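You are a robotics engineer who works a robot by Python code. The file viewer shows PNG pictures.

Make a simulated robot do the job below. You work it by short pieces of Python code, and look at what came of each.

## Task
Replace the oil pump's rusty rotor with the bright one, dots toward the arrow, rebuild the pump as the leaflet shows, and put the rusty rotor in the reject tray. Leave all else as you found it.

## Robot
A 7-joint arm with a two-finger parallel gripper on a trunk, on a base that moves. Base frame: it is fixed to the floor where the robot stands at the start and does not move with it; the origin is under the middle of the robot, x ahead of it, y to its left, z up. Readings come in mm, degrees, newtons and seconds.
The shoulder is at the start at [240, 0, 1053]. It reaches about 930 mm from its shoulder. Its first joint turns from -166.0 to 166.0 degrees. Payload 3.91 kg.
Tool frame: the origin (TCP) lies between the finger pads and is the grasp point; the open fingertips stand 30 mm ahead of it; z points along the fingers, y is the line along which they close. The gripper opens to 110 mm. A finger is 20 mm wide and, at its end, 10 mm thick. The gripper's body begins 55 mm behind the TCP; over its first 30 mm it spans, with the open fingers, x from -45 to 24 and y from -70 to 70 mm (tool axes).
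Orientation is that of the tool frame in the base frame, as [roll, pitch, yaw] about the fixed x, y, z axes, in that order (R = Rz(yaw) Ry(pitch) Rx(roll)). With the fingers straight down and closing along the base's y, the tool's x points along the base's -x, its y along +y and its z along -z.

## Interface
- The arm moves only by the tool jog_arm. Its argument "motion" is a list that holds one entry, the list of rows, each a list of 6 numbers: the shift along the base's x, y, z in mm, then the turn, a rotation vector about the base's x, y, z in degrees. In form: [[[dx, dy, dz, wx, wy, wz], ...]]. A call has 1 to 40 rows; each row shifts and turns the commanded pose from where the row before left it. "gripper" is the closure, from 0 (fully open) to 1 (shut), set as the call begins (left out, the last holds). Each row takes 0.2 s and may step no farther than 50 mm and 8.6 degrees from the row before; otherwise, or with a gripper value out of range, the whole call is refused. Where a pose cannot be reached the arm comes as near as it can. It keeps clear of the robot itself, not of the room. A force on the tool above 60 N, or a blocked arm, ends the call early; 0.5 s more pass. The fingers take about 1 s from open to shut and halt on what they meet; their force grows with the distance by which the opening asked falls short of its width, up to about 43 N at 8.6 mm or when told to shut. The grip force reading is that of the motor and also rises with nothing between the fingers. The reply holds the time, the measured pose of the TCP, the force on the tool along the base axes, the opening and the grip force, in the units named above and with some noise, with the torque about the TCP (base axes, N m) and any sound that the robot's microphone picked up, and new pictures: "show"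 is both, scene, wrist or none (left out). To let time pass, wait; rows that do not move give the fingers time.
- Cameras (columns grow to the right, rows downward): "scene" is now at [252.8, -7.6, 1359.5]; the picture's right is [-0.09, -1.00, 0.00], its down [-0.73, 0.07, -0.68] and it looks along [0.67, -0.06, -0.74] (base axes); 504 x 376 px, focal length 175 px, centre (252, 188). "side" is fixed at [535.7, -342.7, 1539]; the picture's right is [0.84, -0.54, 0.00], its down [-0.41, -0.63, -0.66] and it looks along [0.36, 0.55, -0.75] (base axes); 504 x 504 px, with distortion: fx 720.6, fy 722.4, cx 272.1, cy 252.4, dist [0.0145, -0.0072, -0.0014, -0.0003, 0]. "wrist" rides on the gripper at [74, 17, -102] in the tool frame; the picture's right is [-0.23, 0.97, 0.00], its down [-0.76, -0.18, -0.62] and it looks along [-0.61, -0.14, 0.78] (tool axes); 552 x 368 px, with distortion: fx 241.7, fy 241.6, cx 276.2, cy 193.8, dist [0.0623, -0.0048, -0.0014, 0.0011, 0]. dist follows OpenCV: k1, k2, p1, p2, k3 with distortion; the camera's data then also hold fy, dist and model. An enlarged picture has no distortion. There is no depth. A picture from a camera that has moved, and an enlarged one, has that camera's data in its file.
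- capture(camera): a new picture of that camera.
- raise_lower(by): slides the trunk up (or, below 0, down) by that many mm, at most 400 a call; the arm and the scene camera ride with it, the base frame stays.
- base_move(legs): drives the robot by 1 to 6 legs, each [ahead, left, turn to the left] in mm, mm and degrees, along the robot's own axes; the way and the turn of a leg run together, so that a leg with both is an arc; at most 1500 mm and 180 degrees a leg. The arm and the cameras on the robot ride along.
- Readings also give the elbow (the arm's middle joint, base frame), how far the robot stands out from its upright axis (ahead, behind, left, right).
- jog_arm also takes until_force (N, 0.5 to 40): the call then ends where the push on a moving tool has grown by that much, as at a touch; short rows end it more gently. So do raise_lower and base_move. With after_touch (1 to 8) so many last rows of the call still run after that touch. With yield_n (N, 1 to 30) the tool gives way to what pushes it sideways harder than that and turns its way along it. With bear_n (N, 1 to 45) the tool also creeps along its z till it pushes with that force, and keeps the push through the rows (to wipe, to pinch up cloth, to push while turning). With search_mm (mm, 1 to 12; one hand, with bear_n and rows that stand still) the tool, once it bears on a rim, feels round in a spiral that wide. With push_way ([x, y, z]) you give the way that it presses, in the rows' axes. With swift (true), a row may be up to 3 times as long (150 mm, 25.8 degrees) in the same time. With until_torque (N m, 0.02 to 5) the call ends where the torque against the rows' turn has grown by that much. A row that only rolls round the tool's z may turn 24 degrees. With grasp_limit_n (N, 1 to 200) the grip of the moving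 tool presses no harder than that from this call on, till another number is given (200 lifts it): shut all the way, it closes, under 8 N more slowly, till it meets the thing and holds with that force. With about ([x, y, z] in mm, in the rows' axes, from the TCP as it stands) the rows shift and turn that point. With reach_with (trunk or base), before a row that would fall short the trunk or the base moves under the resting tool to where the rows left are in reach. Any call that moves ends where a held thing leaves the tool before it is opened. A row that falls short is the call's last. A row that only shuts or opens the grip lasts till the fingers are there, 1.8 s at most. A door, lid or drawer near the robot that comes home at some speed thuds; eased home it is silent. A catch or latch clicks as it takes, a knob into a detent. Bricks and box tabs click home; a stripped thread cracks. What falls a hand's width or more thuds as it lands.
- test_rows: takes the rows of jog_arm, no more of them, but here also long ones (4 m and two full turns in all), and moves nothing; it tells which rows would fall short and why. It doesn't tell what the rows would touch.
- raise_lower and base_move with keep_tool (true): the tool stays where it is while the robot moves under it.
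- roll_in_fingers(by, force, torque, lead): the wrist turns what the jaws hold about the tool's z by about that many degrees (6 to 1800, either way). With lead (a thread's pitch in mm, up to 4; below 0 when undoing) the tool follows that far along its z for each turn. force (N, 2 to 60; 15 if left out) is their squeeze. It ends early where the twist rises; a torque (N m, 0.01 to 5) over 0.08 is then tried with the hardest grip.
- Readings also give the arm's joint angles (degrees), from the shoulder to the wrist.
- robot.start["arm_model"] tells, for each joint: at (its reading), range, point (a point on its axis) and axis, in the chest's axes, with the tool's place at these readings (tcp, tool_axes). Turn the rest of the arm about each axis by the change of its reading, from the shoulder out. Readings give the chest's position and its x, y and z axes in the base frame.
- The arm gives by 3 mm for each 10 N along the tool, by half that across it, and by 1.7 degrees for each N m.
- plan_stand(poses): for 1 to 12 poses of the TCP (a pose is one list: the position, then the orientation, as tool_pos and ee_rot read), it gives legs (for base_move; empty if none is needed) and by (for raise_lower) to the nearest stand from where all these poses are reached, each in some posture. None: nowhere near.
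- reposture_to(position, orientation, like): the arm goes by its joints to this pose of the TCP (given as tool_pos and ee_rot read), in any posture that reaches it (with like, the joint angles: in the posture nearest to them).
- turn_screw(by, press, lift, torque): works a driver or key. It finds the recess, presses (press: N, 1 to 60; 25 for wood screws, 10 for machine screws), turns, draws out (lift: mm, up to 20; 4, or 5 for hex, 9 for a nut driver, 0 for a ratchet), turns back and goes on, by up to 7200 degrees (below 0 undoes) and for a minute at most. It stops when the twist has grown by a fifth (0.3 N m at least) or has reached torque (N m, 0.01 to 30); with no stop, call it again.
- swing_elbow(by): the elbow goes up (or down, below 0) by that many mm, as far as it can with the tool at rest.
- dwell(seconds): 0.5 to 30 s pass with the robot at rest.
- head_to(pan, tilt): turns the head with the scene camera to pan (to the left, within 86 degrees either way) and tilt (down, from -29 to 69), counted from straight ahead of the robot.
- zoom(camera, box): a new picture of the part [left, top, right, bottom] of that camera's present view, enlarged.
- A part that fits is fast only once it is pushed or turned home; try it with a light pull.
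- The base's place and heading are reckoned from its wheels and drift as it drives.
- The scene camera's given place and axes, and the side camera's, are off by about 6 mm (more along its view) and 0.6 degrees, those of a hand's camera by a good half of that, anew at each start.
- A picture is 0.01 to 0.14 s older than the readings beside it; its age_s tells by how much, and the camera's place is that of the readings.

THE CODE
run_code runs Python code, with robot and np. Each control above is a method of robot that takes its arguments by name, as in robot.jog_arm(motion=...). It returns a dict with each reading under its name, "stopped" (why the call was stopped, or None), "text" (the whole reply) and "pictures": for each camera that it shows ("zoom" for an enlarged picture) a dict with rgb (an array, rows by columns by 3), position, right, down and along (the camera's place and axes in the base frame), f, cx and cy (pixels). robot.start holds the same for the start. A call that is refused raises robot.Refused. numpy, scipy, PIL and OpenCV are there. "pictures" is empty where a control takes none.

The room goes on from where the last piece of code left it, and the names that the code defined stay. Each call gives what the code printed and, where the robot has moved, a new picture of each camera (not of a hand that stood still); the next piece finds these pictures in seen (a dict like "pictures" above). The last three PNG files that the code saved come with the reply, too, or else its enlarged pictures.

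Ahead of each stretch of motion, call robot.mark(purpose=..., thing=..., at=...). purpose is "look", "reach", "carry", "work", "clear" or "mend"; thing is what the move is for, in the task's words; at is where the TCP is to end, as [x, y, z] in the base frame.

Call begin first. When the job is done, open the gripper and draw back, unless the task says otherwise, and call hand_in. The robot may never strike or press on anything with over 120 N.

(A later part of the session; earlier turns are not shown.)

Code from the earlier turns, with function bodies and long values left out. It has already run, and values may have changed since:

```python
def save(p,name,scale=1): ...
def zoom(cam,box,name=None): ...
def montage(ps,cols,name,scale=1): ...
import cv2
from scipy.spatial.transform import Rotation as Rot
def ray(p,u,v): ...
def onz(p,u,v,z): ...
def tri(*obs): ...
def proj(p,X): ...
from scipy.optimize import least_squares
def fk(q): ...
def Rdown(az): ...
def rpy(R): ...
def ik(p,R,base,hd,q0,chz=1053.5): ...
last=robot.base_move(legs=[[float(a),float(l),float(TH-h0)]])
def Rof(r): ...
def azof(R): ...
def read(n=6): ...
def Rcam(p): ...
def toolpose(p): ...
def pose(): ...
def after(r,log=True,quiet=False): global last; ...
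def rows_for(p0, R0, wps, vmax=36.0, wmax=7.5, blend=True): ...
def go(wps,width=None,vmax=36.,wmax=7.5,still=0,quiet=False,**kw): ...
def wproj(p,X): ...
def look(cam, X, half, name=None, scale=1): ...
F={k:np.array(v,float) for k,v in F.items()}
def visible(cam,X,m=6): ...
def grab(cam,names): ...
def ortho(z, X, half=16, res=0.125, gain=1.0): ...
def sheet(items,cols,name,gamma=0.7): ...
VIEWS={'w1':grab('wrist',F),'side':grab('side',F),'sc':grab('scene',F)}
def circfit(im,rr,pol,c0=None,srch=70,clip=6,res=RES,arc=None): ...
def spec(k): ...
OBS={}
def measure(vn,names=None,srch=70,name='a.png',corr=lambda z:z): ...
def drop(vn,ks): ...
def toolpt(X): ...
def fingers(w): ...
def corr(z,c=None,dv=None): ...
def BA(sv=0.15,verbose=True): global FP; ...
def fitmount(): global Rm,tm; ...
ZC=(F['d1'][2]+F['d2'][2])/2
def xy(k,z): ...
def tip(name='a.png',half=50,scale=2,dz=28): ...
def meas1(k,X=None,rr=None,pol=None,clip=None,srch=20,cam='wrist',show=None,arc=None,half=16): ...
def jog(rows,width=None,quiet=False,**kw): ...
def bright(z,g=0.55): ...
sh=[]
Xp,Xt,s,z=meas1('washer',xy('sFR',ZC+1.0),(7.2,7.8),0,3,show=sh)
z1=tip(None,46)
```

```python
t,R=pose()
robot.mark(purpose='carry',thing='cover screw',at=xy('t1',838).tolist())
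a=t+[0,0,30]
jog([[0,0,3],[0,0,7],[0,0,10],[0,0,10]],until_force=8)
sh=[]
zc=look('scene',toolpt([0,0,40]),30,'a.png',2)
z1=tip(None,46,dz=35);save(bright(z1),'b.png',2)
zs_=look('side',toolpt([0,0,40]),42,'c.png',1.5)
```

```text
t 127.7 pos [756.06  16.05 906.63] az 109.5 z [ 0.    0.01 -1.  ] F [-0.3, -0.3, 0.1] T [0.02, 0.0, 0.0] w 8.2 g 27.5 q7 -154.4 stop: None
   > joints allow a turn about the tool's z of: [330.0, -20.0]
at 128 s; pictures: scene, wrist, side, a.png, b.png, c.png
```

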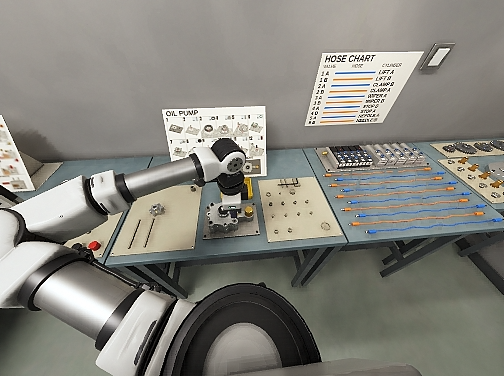

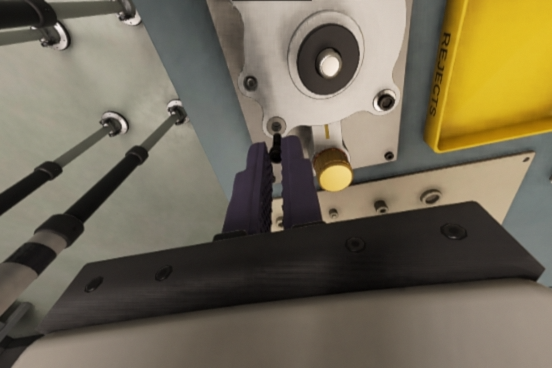

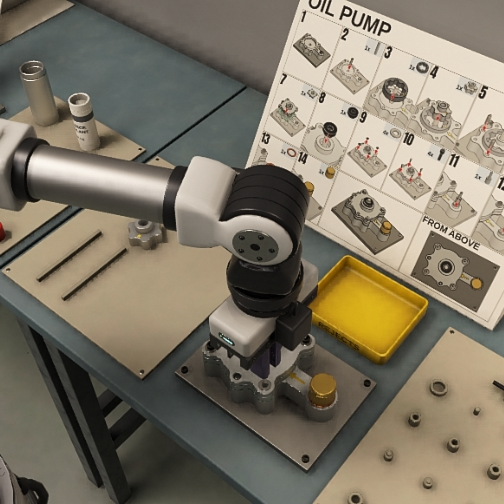

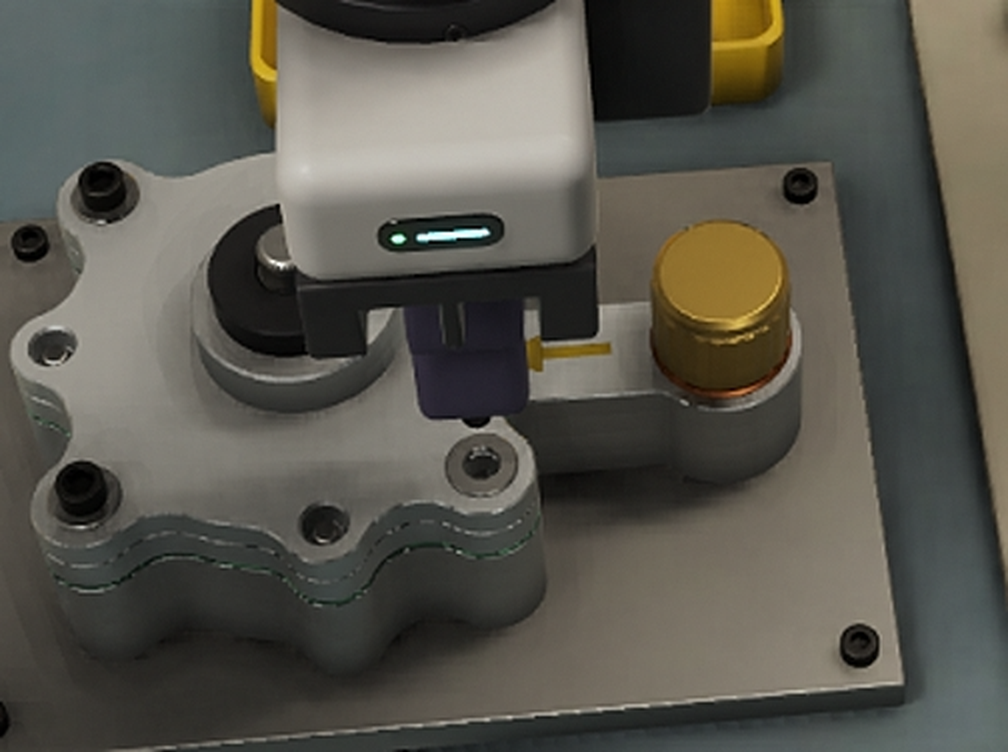

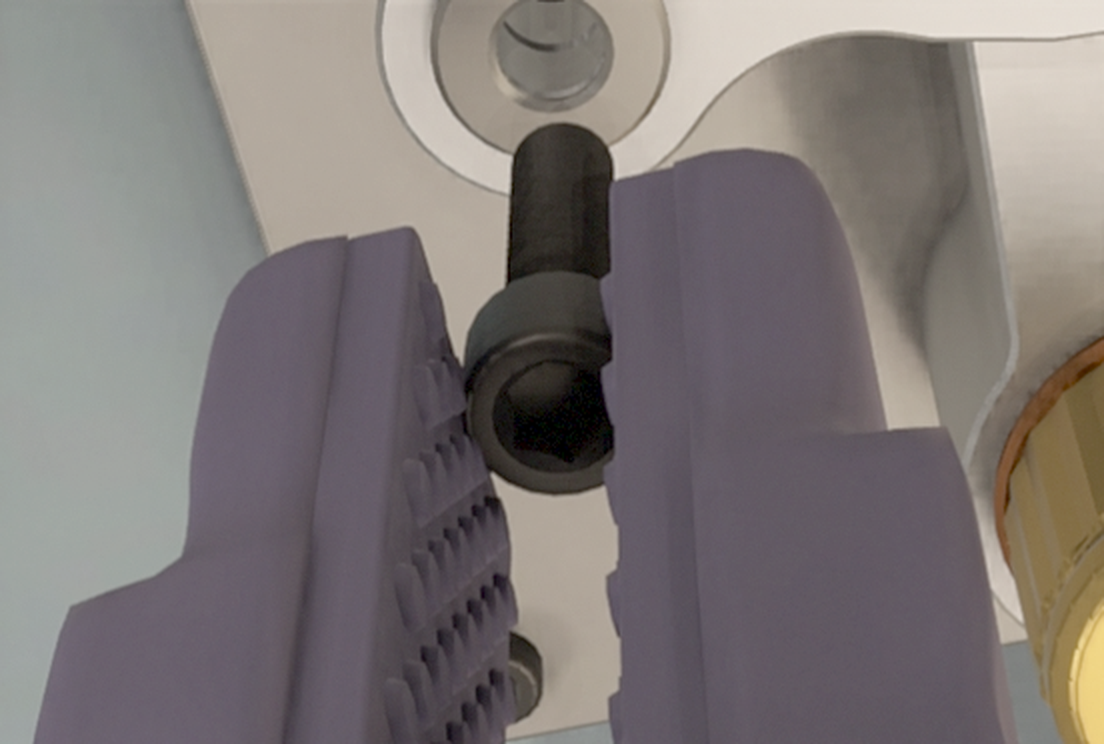

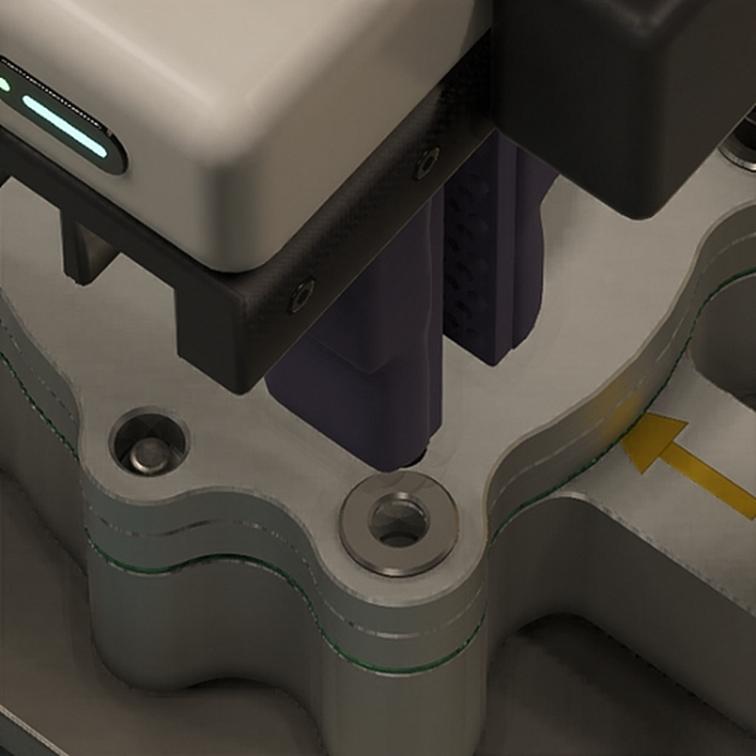

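```python
def toolray(z,u,v):
    t,R=toolpose(z);o,d=ray(corr(z),u,v);return R.T@(o-t),R.T@d
def tool_at(z,u,v,ax,val):
    o,d=toolray(z,u,v);return o+d*(val-o[ax])/d[ax]
print('tip near edge',tool_at(z1,562/2,124/2,0,2.8),'head far edge',tool_at(z1,556/2,493/2,0,-5),'head low near',tool_at(z1,560/2,272/2,0,5))
sh=[]
for k in ['sBR','cap','d2','shaft']:
    Xp,Xt,s,z=meas1(k,show=sh,srch=30);print(k,Xp-F[k],s)
VIEWS['w4']=grab('wrist',['sBR','cap','d2','shaft','sBL','sFL','d1','ring','t1','w1','matBL'])
measure('w4',name='a.png',corr=corr,srch=30)
t,R=pose()
go([(t+[0,0,4],R),((t+xy('t1',905))/2+[0,0,6],Rdown(50)),(xy('t1',895),Rdown(-10)),(xy('t1',868),Rdown(-20))],wmax=8.3)
z1=tip(None,46,dz=50);save(bright(z1),'b.png',2)
print(last['joint angles'])
```

```text
tip near edge [ 2.8   0.76 53.19] head far edge [-5.   -1.38 26.91] head low near [ 5.    1.27 31.12]
sBR [-0.72 -0.44  0.  ] 0.7044675199271625
cap [-0.91  0.09  0.  ] 0.9933555674351146
d2 [-0.44 -0.34  0.  ] 0.6282575068193496
shaft [-0.25 -0.44  0.  ] 0.9999950826047068
t 131.6 pos [889.22 -88.87 867.82] az -19.9 z [-0. -0. -1.] F [0.6, 0.4, -0.2] T [0.03, 0.03, 0.03] w 8.2 g 27.4 q7 -34.5 stop: None
   > joints allow a turn about the tool's z of: [200.0, -140.0]
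[-40.8, 93.1, 88.0, 114.3, 86.2, 90.6, -34.5]
at 132 s; pictures: scene, wrist, side, a.png, b.png
```

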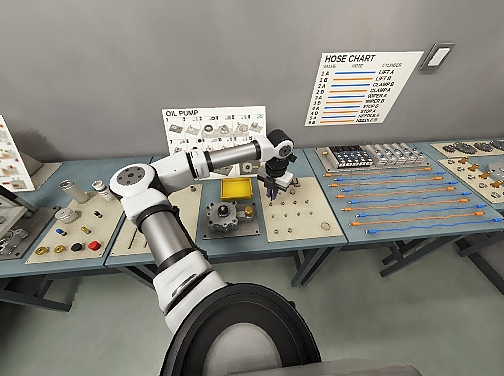

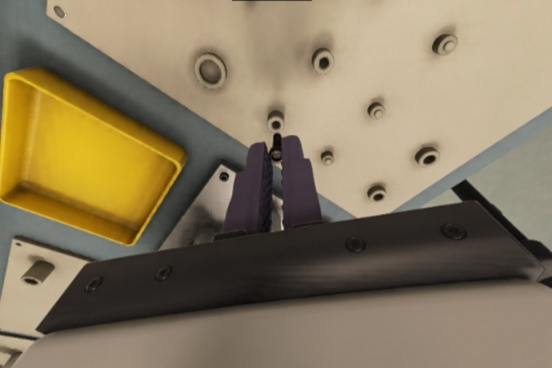

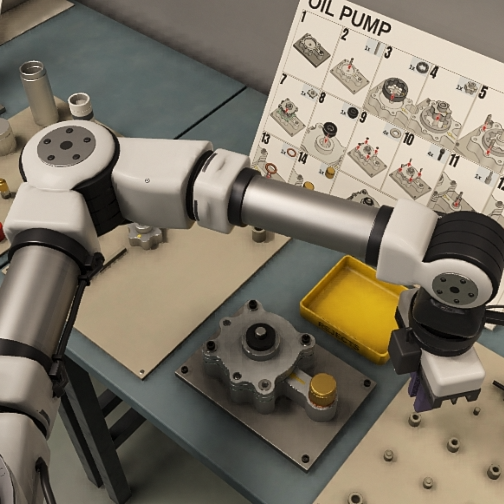

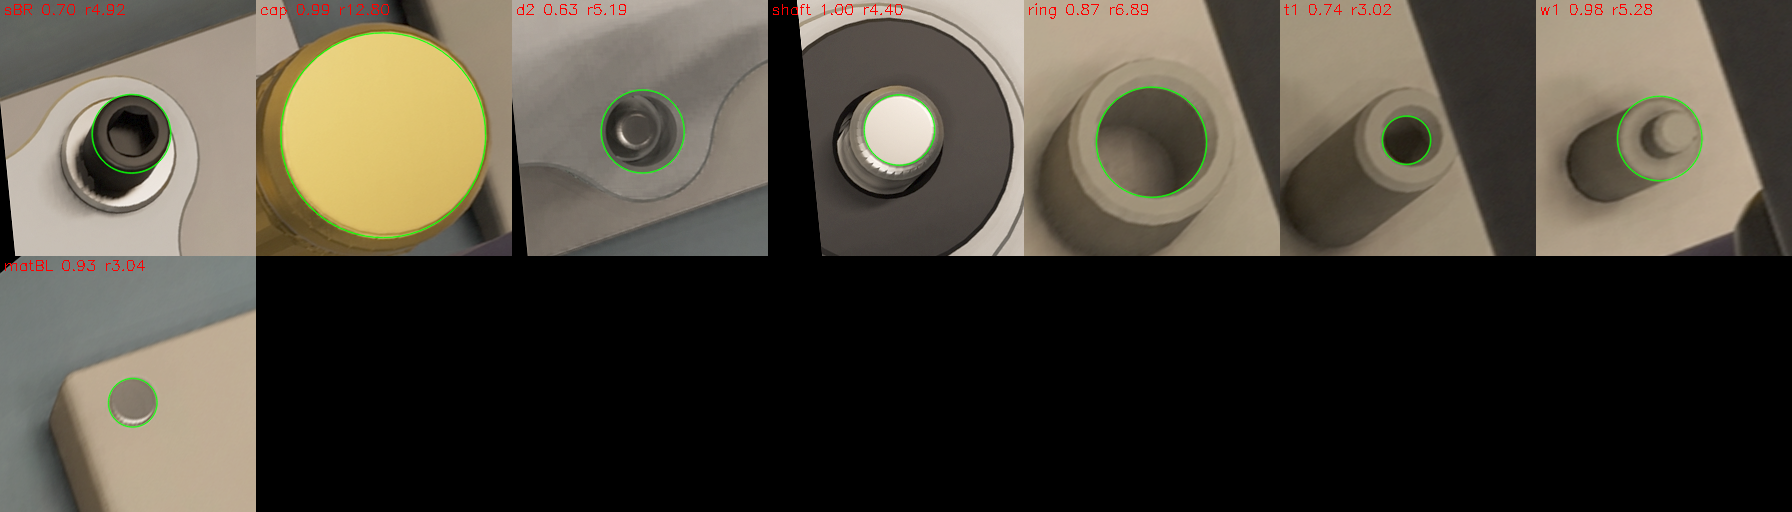

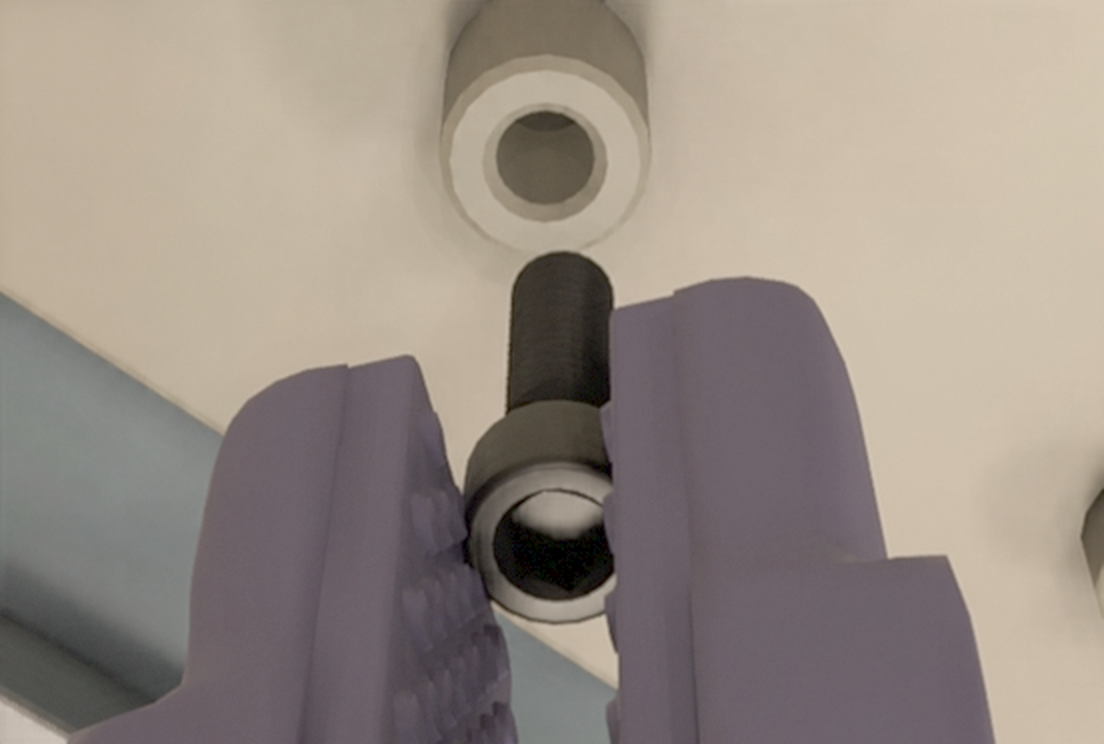

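```python
print(F['t1'])
VIEWS['w5']=grab('wrist',['ring','t1','t2','t3','w1','w2','w3','matBL','p1','p2','tube'])
measure('w5',name='a.png',corr=corr,srch=40)
for k in VIEWS['w5']: print(k,OBS[('w5',k)]['Xp']-F[k])
```

```text
[891.68 -89.82 796.34]
ring [-1.47  1.5   0.  ]
t1 [-1.34  1.41  0.  ]
t2 [-1.53  1.53  0.  ]
w1 [-1.06  1.62  0.  ]
w2 [-1.34  1.75  0.  ]
w3 [-1.91  1.91  0.  ]
matBL [-1.62  1.5   0.  ]
p1 [-1.09  1.56  0.  ]
p2 [-1.19  1.78  0.  ]
tube [ 0.44 -4.16  0.  ]
at 132 s; pictures: a.png
```

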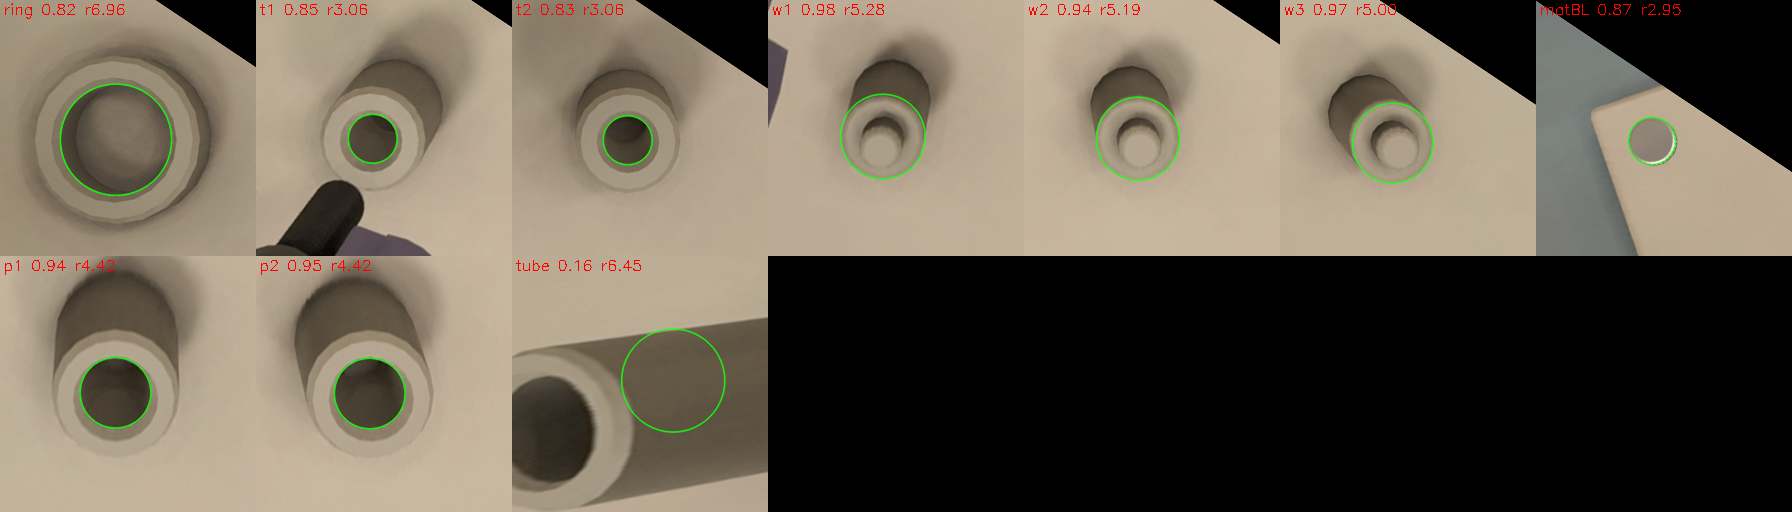

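```python
drop('w5',['tube']);drop('side',['tube'])
BA(sv=0.9)
Xp,Xt,s,z=meas1('t1',srch=40);print(Xt,s)
```

```text
wrist [ 1.04  0.99  1.59 -0.35 -0.56  0.27  0.06] [0.36 0.54 1.11 0.1  0.15 0.15 0.21]
side [ 3.35 -3.11  6.63 -0.16 -0.57 -0.69  0.06] [2.12 1.75 3.92 0.11 0.16 0.15 0.27]
scene [ 0.96 -4.13  1.88 -0.29  0.47 -0.05 -0.  ] [1.65 1.48 3.12 0.11 0.16 0.15 0.29]
fing [ 9.74  0.91 30.01] cost 16.91937913735179 312
w1 [-0.01 -0.47 -0.   -0.05  0.02 -0.14]
w2 [ 0.27  0.63 -0.07  0.12 -0.04 -0.06]
w3 [-0.61  0.2  -0.29 -0.04  0.03  0.04]
w4 [-0.06 -0.17  0.39 -0.03  0.02  0.06]
w5 [ 0.32 -0.2  -0.04  0.03  0.03  0.02]
cap [808.38 -19.43 844.44] [0.49 0.49 1.09] uv 758.99 -278.90
d1 [762.06 113.26 836.03] [0.59 0.7  1.09] uv 757.90 -138.37
d2 [735.68  43.79 836.03] [0.5  0.53 1.09] uv 710.54 -195.63
mFR [655.44 137.21 785.19] [0.84 0.89 1.17] uv 664.68 -81.34
matBL [1011.27  -17.01  785.18] [1.14 0.89 1.17] uv 951.84 -342.00
matFL [ 742.41 -111.11  785.16] [0.62 0.75 1.17] uv 666.99 -344.43
p1 [ 778.01 -128.43  793.14] [0.64 0.76 1.16] uv 695.11 -372.30
p2 [ 794.44 -175.52  793.13] [0.76 0.92 1.17] uv 695.49 -422.18
ring [942.51 -70.74 791.21] [0.9  0.77 1.16] uv 869.43 -370.71
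rotor [754.65 334.17 814.05] [1.34 2.07 2.01] uv 822.08 73.14
sBL [800.73 117.23 842.49] [0.66 0.72 1.08] uv 795.79 -147.07
sBR [827.04  41.99 842.5 ] [0.53 0.52 1.08] uv 796.45 -226.78
sFL [729.29  92.28 842.48] [0.58 0.64 1.08] uv 720.12 -147.67
sFR [755.65  17.02 842.49] [0.46 0.49 1.08] uv 720.82 -227.41
shaft [779.17  64.05 866.61] [0.51 0.53 1.09] uv 758.24 -190.47
t1 [890.83 -88.86 797.17] [0.76 0.71 1.15] uv 814.67 -371.21
t2 [ 907.31 -135.89  797.16] [0.87 0.85 1.15] uv 815.11 -421.04
t3 [ 923.86 -182.98  797.16] [1.01 1.03 1.16] uv 815.60 -470.94
t4 [ 940.3  -229.88  797.17] [1.2  1.23 1.15] uv 816.05 -520.65
w1 [ 839.07 -107.08  792.84] [0.66 0.7  1.16] uv 759.79 -371.77
w2 [ 855.54 -154.14  792.87] [0.78 0.86 1.16] uv 760.22 -421.62
w3 [ 872.02 -201.13  792.97] [0.92 1.04 1.16] uv 760.68 -471.43
w4 [ 888.91 -248.22  792.89] [1.12 1.25 1.16] uv 761.49 -521.44
{('sc', 'mFR'): [0.18, 0.42]}
[ 1.31 -0.58 70.64] 0.818091514048477
at 132 s; pictures: 270_zoom.png
```

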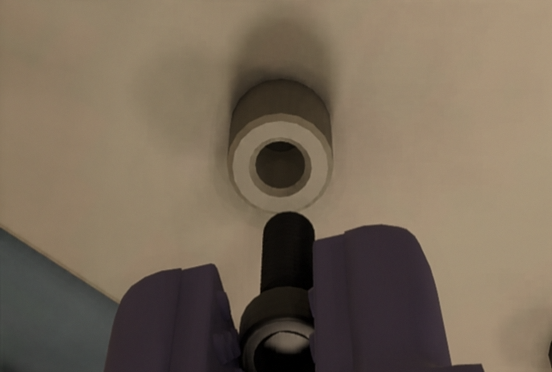

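```python
print('tip near edge',tool_at(z1,562/2,251/2,0,2.8))
t,R=pose()
d=R@Xt-R@np.array([0,0.1,53.])
print(d)
jog([[d[0],d[1],-5],[0,0,-6],[0,0,-3],[0,0,-3],[0,0,-3],[0,0,-3],[0,0,-3],[0,0,-3],[0,0,-2],[0,0,-2]],until_force=4)
z1=tip(None,46,dz=40);save(bright(z1),'b.png',2)
```

```text
tip near edge [ 2.8   0.86 53.53]
[  1.45   0.2  -17.64]
t 133.4 pos [890.78 -90.05 851.15] az -19.7 z [-0. -0. -1.] F [0.1, 0.1, 0.7] T [0.03, 0.03, 0.02] w 8.2 g 27.6 q7 -34.6 stop: stopped in row 6: the force on the tool changed by as much as was asked; the commanded pose now lies on the row's line, as far along as the tool got
   > joints allow a turn about the tool's z of: [200.0, -140.0]
   > stopped in row 6: the force on the tool changed by as much as was asked; the commanded pose now lies on the row's line, as far along as the tool got
at 133 s; pictures: scene, wrist, side, b.png
```

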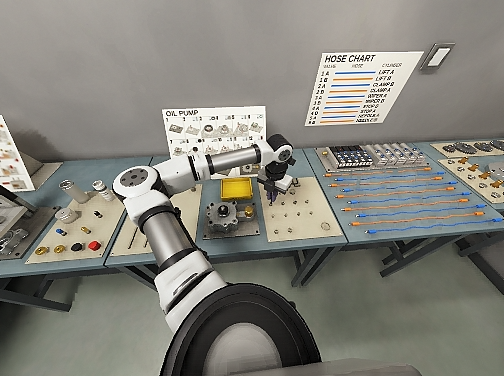

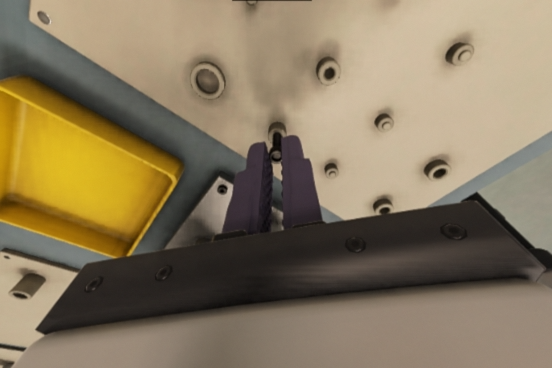

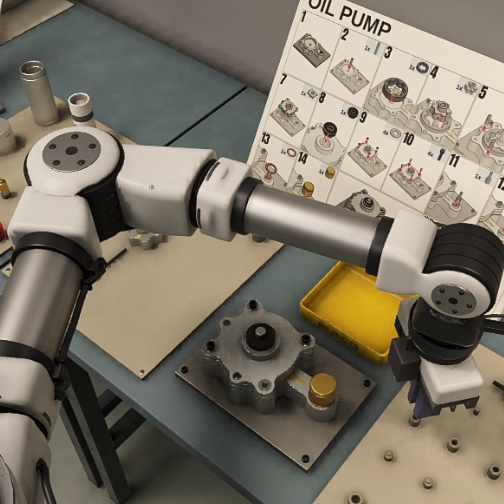

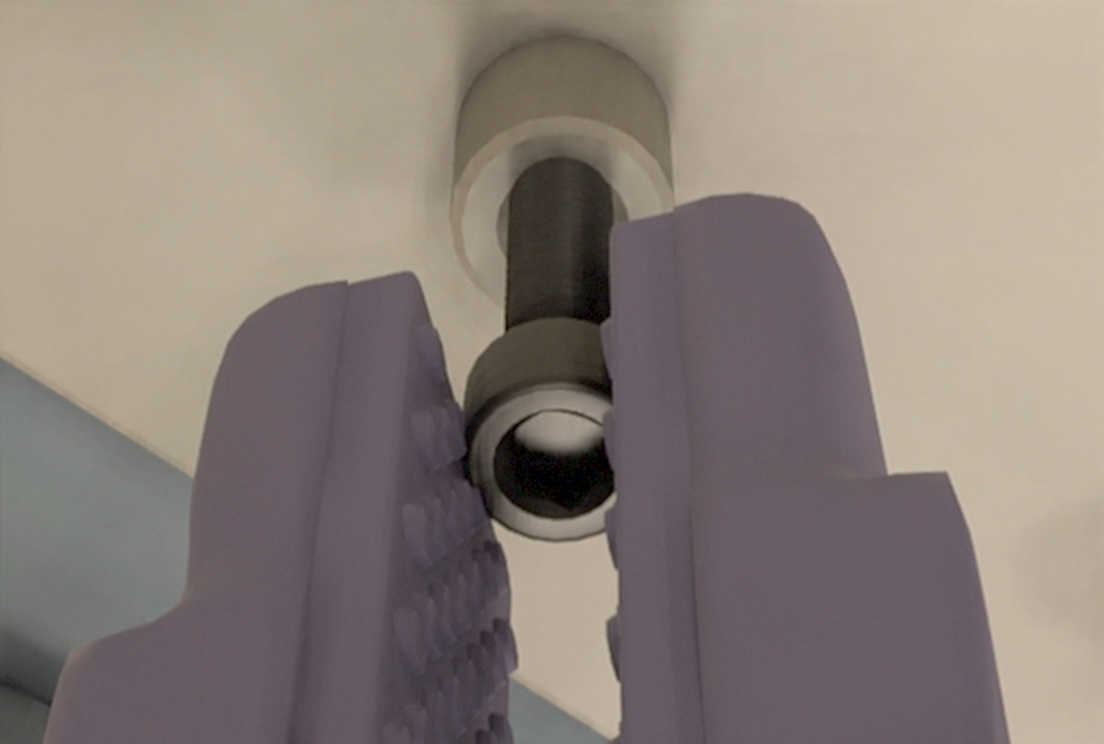

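```python
t,R=pose()
d=R@np.array([0.6,0.1,0])
jog([[d[0],d[1],-0.5],[0,0,-1.5],[0,0,-2],[0,0,-2],[0,0,-2],[0,0,-2],[0,0,-2],[0,0,-2]],until_force=7)
z1=tip(None,46,dz=40);save(bright(z1),'b.png',2)
```

```text
t 134.8 pos [891.07 -90.14 851.17] az -19.7 z [-0. -0. -1.] F [-1.0, 0.4, 1.0] T [0.04, 0.01, 0.01] w 8.2 g 27.2 q7 -34.5 stop: stopped in row 5: the force on the tool changed by as much as was asked; the commanded pose now lies on the row's line, as far along as the tool got
   > joints allow a turn about the tool's z of: [200.0, -140.0]
   > stopped in row 5: the force on the tool changed by as much as was asked; the commanded pose now lies on the row's line, as far along as the tool got
at 135 s; pictures: scene, wrist, side, b.png
```

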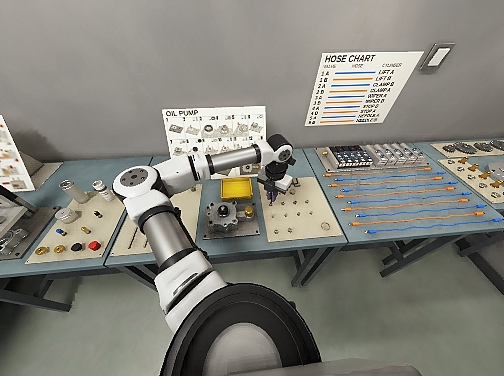

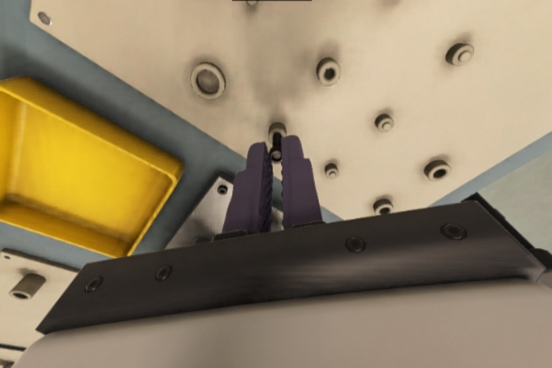

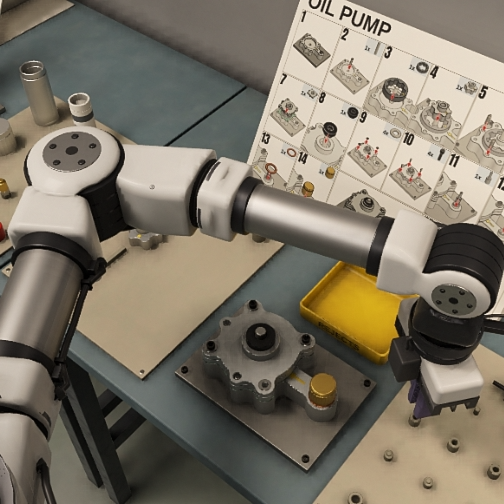

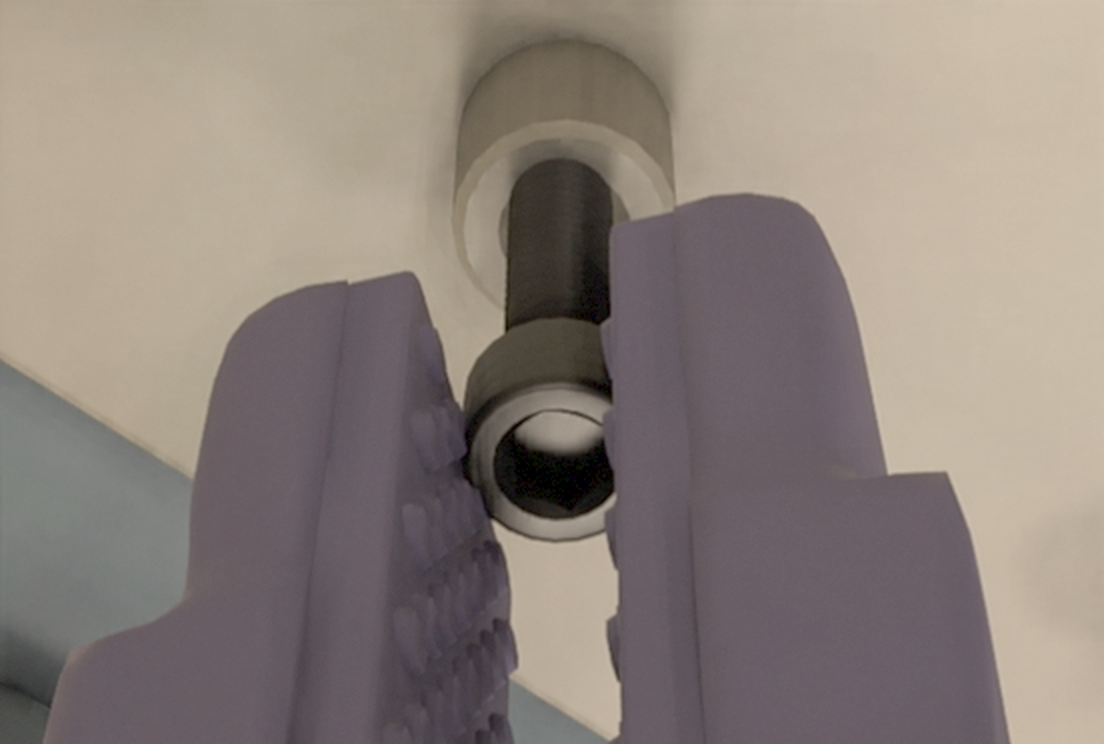

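```python
a=look('side',F['t1']+[0,0,10],30);b=look('scene',F['t1']+[0,0,10],20)
def draw(z,pts,col=(255,0,0),sc=1):
    im=np.ascontiguousarray((255*(z['rgb']/255.)**0.6).astype(np.uint8))
    if sc!=1: im=cv2.resize(im,None,fx=sc,fy=sc,interpolation=cv2.INTER_CUBIC)
    for u,v in proj(corr(z),np.array(pts)): cv2.circle(im,(int((u*sc-0.5)*16),int((v*sc-0.5)*16)),16,col,-1,cv2.LINE_AA,4)
    return {'rgb':im}
def ring(c,r,n=24,R=np.eye(3)): return [np.array(c)+R@np.array([r*np.cos(x),r*np.sin(x),0]) for x in np.linspace(0,2*np.pi,n,endpoint=False)]
t,R=pose()
pts=ring(t+R@[0,0,53],3,12,R)+ring(t+R@[0,0,33],3,12,R)+ring(F['t1']+[0,0,0.5],6.5)
montage([draw(a,pts,sc=1.6),draw(b,pts,sc=1.6)],2,'a.png')
c=look('wrist',F['t1']+[0,0,8],30);save(draw(c,pts,sc=2),'b.png')
```

```text
at 135 s; pictures: a.png, b.png
```

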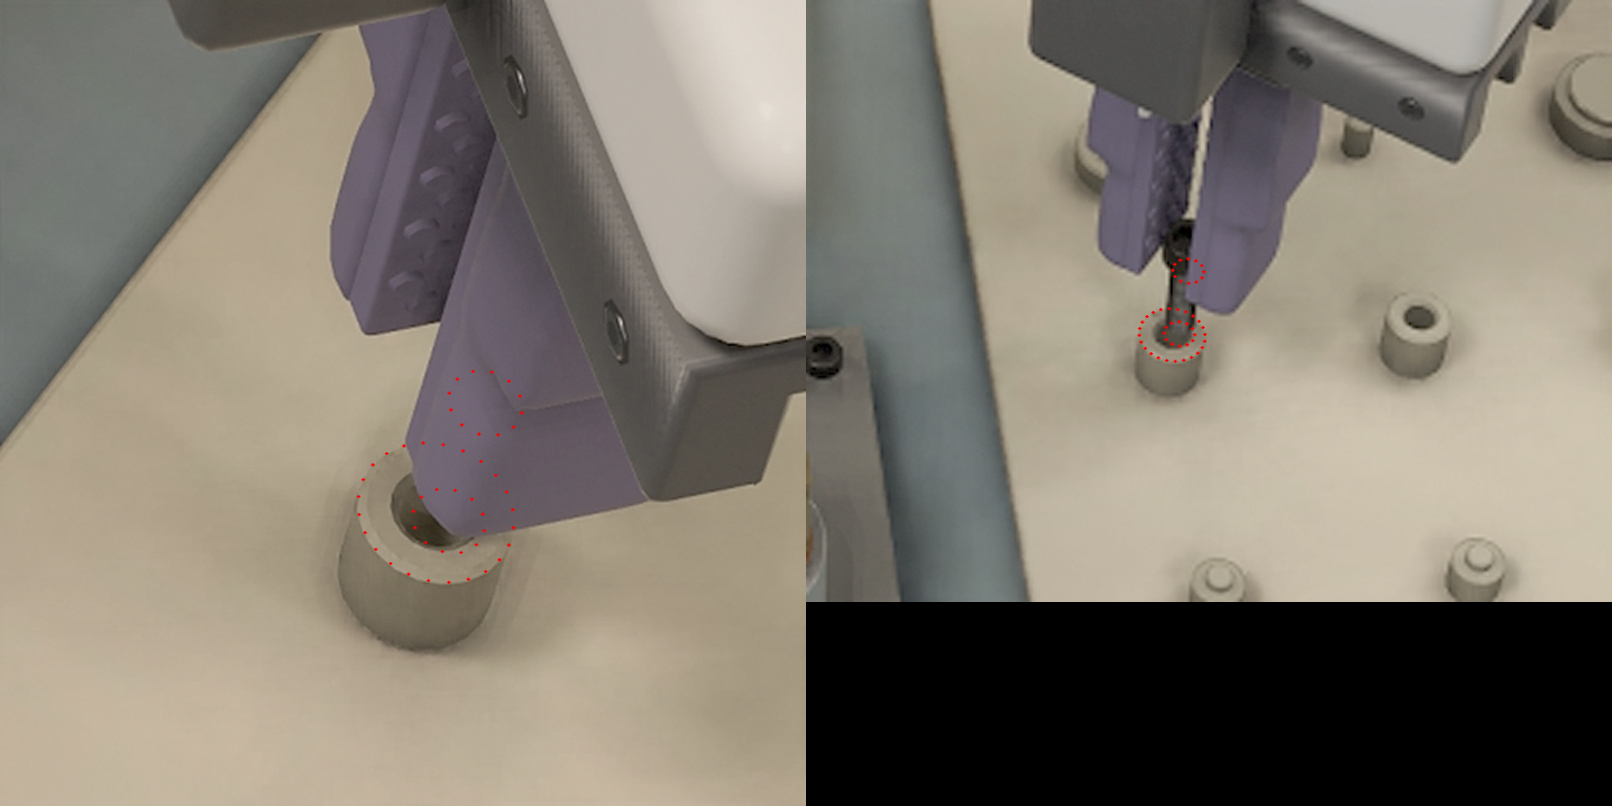

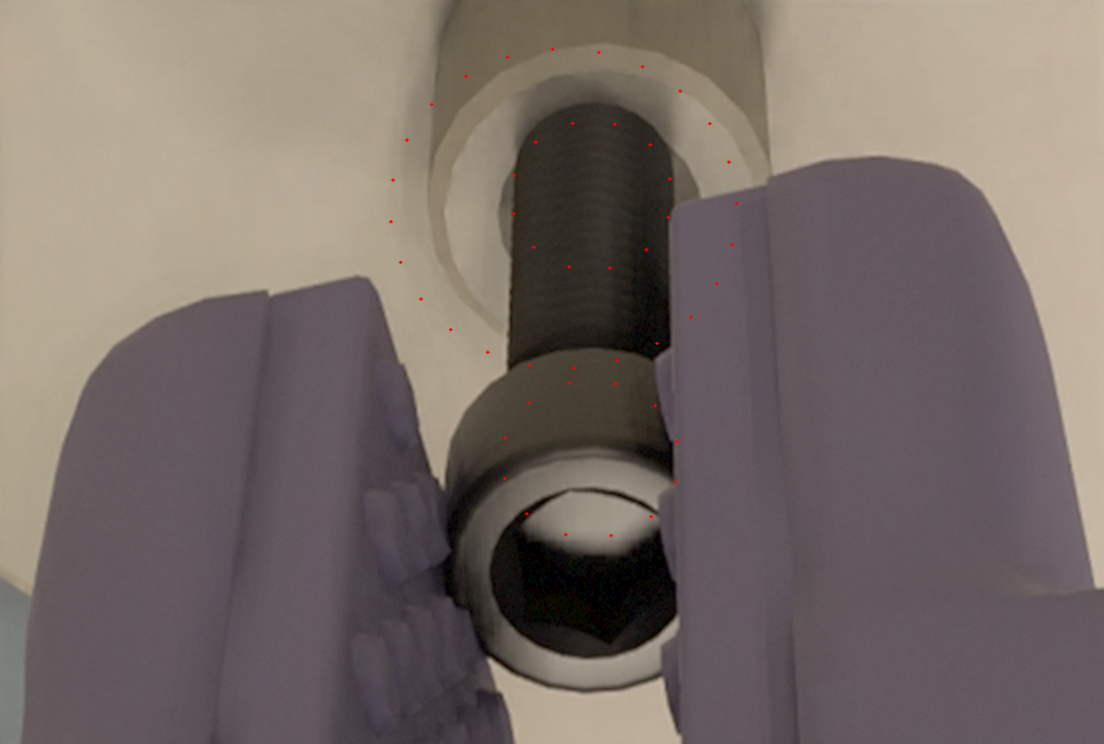

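```python
b=look('scene',F['t1']+[0,0,12],9);
save(bright(b,0.6),'a.png',2)
print(b['f'],corr(b)['position'])
print(proj(corr(b),np.array([F['t1']+[0,0,0.5],toolpt([0,0,53]),toolpt([0,0,33]),toolpt([0,0,27]),toolpt([-10,-5,30]),toolpt([-10,5,30])]))*2)
```

```text
2798.4 [ 460.72 -112.79 1354.4 ]
[[442.15 439.63]
 [453.61 438.32]
 [467.8  338.4 ]
 [472.18 307.57]
 [393.34 359.04]
 [465.83 395.45]]
at 135 s; pictures: a.png
```

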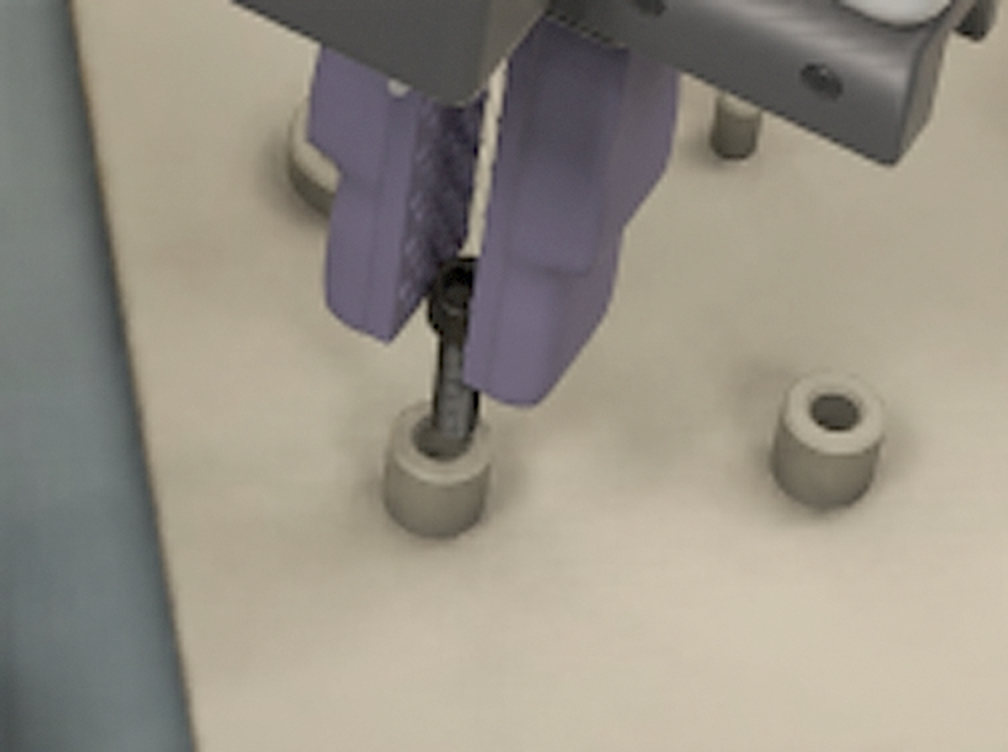

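```python
X,e=tri((corr(a),367/1.6,333/1.6),(corr(b),389/2,341/2));print(X,e,toolpt([-9.7,-5,30]))
print(proj(corr(a),toolpt([-9.7,-5,30]))*1.6)
sh=[]
for cam in('wrist','scene','side'):
  for k in ['t2','ring','w1','p1']:
    Xp,Xt,s,z=meas1(k,show=sh,srch=30,cam=cam);print(cam,k,Xp-F[k],round(s,2),(F[k]-z['position']),z['age_s'])
sheet(sh,4,'a.png')
print(last['text'])
```

```text
[885.1  -81.25 822.04] [0.11, 0.11] [883.59 -82.21 821.16]
[358.8  354.51]
wrist t2 [-0.88 -0.91  0.  ] 0.82 [ -47.99   -4.89 -155.64] 0.034
wrist ring [-1.   -1.31  0.  ] 0.84 [ -12.79   60.26 -161.59] 0.034
wrist w1 [-0.5  -0.97  0.  ] 0.98 [-116.23   23.92 -159.96] 0.034
wrist p1 [-0.34 -1.03  0.  ] 0.78 [-177.29    2.57 -159.66] 0.034
scene t2 [-0.12  0.09  0.  ] 0.73 [ 451.01  -22.99 -555.84] 0.035
scene ring [1.09 1.66 0.  ] 0.19 [ 486.21   42.16 -561.79] 0.035
scene w1 [0.31 0.28 0.  ] 0.95 [ 382.77    5.82 -560.16] 0.035
scene p1 [-0.12  0.    0.  ] 0.87 [ 321.71  -15.53 -559.86] 0.035
side t2 [0.06 0.03 0.  ] 0.87 [ 371.61  206.81 -741.84] 0.091
side ring [-3.78  2.88  0.  ] -0.04 [ 406.81  271.96 -747.79] 0.091
side w1 [-0.16 -0.12  0.  ] 0.96 [ 303.37  235.62 -746.16] 0.091
side p1 [0.09 0.09 0.  ] 0.91 [ 242.31  214.27 -745.86] 0.091
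time_s: 134.8
tool_pos: [893.5, -89.1, 852.6]
ee_rot: [179.9, 0.1, -19.7]
contact_force: [-1.0, 0.4, 1.0]
torque: [0.04, 0.01, 0.01]
gripper_width: 8.2
grip_force: 27.2
joint angles: [-40.5, 92.1, 89.8, 114.0, 87.9, 89.3, -34.5]
elbow: [655.5, 185.2, 1061.9]
joints allow a turn about the tool's z of: [200.0, -140.0]
trunk travel left (down, up): [-562.0, 120.0]
robot x, y, heading: [215.5, -187.6, 19.3]
stands out: [742.0, 340.0, 340.0, 340.0]
chest position: [346.7, -141.7, 1047.1]
chest axes: [[0.944, 0.33, 0.0001], [-0.33, 0.944, 0.0], [-0.0001, 0.0, 1.0]]
head pan, tilt: [-5.3, 47.5]
stopped in row 5: the force on the tool changed by as much as was asked; the commanded pose now lies on the row's line, as far along as the tool got
at 135 s; pictures: a.png
```

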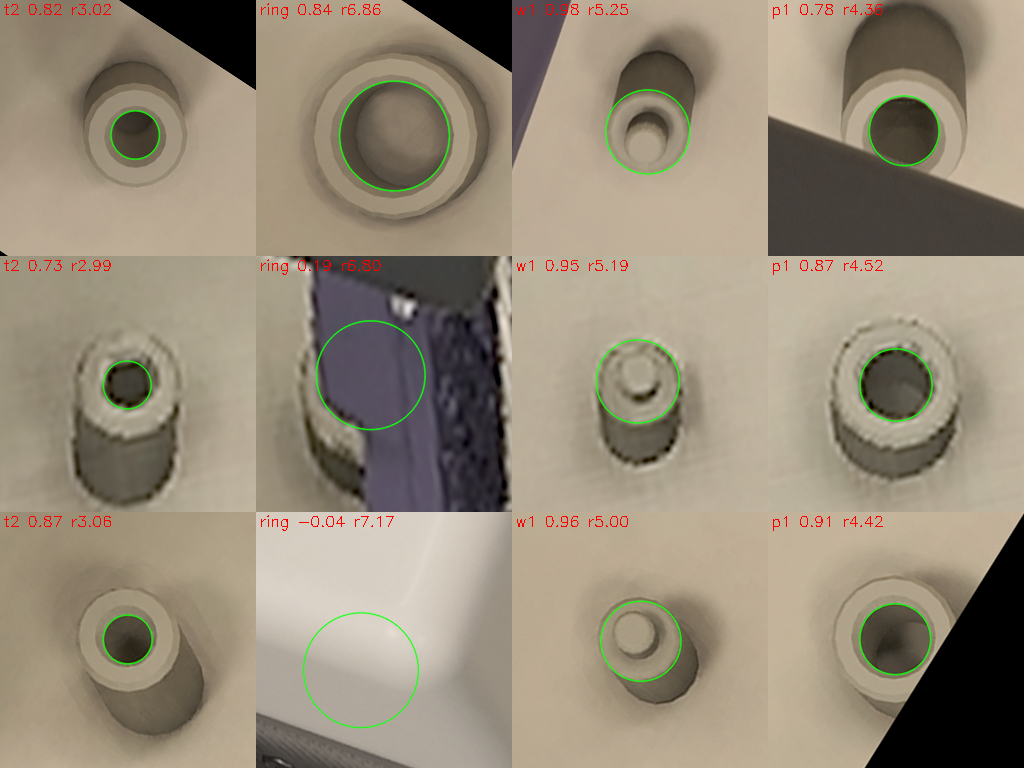

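```python
def locate(names,show=None,srch=26,smin=0.55,verbose=True):
    # hand's true offset from its reported place, from known round features
    rs=[]
    p=robot.capture(camera='wrist')['pictures']['wrist']
    for k in names:
        if (F[k]-p['position'])@p['along']<20: continue
        u,v=wproj(p,F[k])[0]
        if not(10<u<542 and 10<v<262-0.105*u): continue
        Xp,Xt,s,z=meas1(k,show=show,srch=srch)
        if s>smin: rs.append((k,Xp,corr(z)['position']))
    def f(x):
        out=[]
        for k,Xp,C in rs:
            d=Rot.from_rotvec(x[3:],degrees=True).apply(Xp-C);C2=C+x[:3]
            out+=list(((C2+d*(F[k][2]-C2[2])/d[2])-F[k])[:2]/0.12)
        return np.r_[out,x[:3]/1.5,x[3:]/0.08]
    s=least_squares(f,np.zeros(6),loss='cauchy',f_scale=2.5)
    x=s.x;t,R=toolpose(p);C=corr(dict(p,cam='wrist'))['position']
    dR=Rot.from_rotvec(x[3:],degrees=True).as_matrix()
    t2=C+x[:3]+dR@(t-C);R2=dR@R
    if verbose: print('locate',t2,'d',t2-t,x[3:],{k:round(float(np.hypot(*s.fun[2*i:2*i+2])*0.12),2) for i,(k,_,_) in enumerate(rs)})
    return t2,R2
t,R=locate(['t2','ring','w1','w2','p1','p2','matBL','w3'])
print('tube in tool',R.T@(F['t1']-t))
print(tool_at(c,592/2,103/2,2,53.1))
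```

```text
locate [892.07 -89.22 851.92] d [1.   0.92 0.75] [ 0.05 -0.06  0.01] {'t2': 0.05, 'ring': 0.03, 'w1': 0.2, 'w2': 0.02, 'p1': 0.09, 'p2': 0.07, 'matBL': 0.05, 'w3': 0.12}
tube in tool [-1.29  0.03 54.74]
[ 3.57  0.87 53.1 ]
at 135 s; pictures: 345_zoom.png, 347_zoom.png, 349_zoom.png
```

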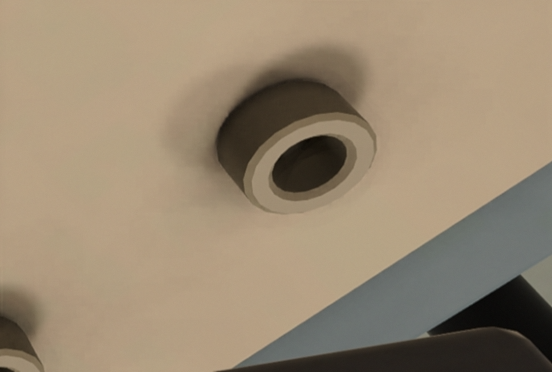

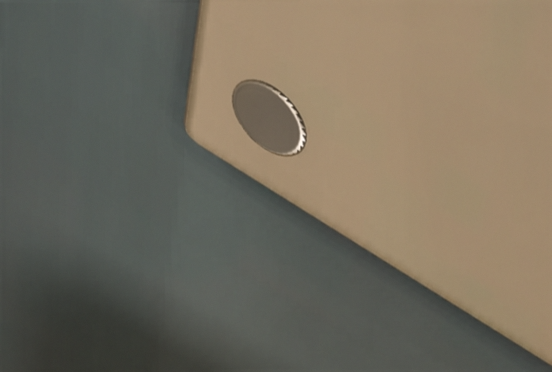

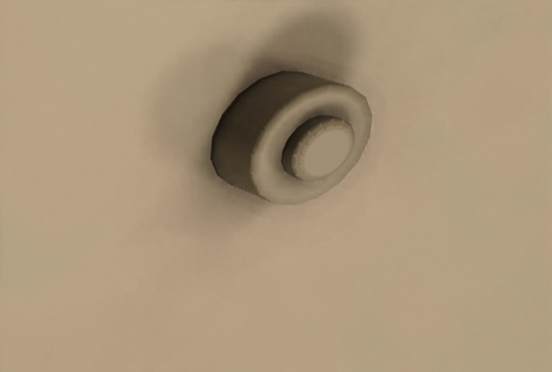

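```python
robot.mark(purpose='mend',thing='cover screw',at=xy('t1',840).tolist())
d=R@np.array([-1.9,-0.15,0])
jog([[0,0,1.5],[d[0],d[1],0],[0,0,-1.5],[0,0,-1.5],[0,0,-2],[-0.25*d[0],-0.25*d[1],-2],[0,0,-2],[0,0,-2],[0,0,-2],[0,0,-2]],until_force=6)
z1=tip(None,46,dz=40);save(bright(z1),'b.png',2)
```

```text
t 137.1 pos [890.81 -89.18 838.21] az -19.8 z [-0. -0. -1.] F [-0.7, -0.5, 0.6] T [-0.02, 0.02, -0.03] w 8.2 g 27.1 q7 -34.7 stop: None
   > joints allow a turn about the tool's z of: [200.0, -140.0]
at 137 s; pictures: scene, wrist, side, b.png
```

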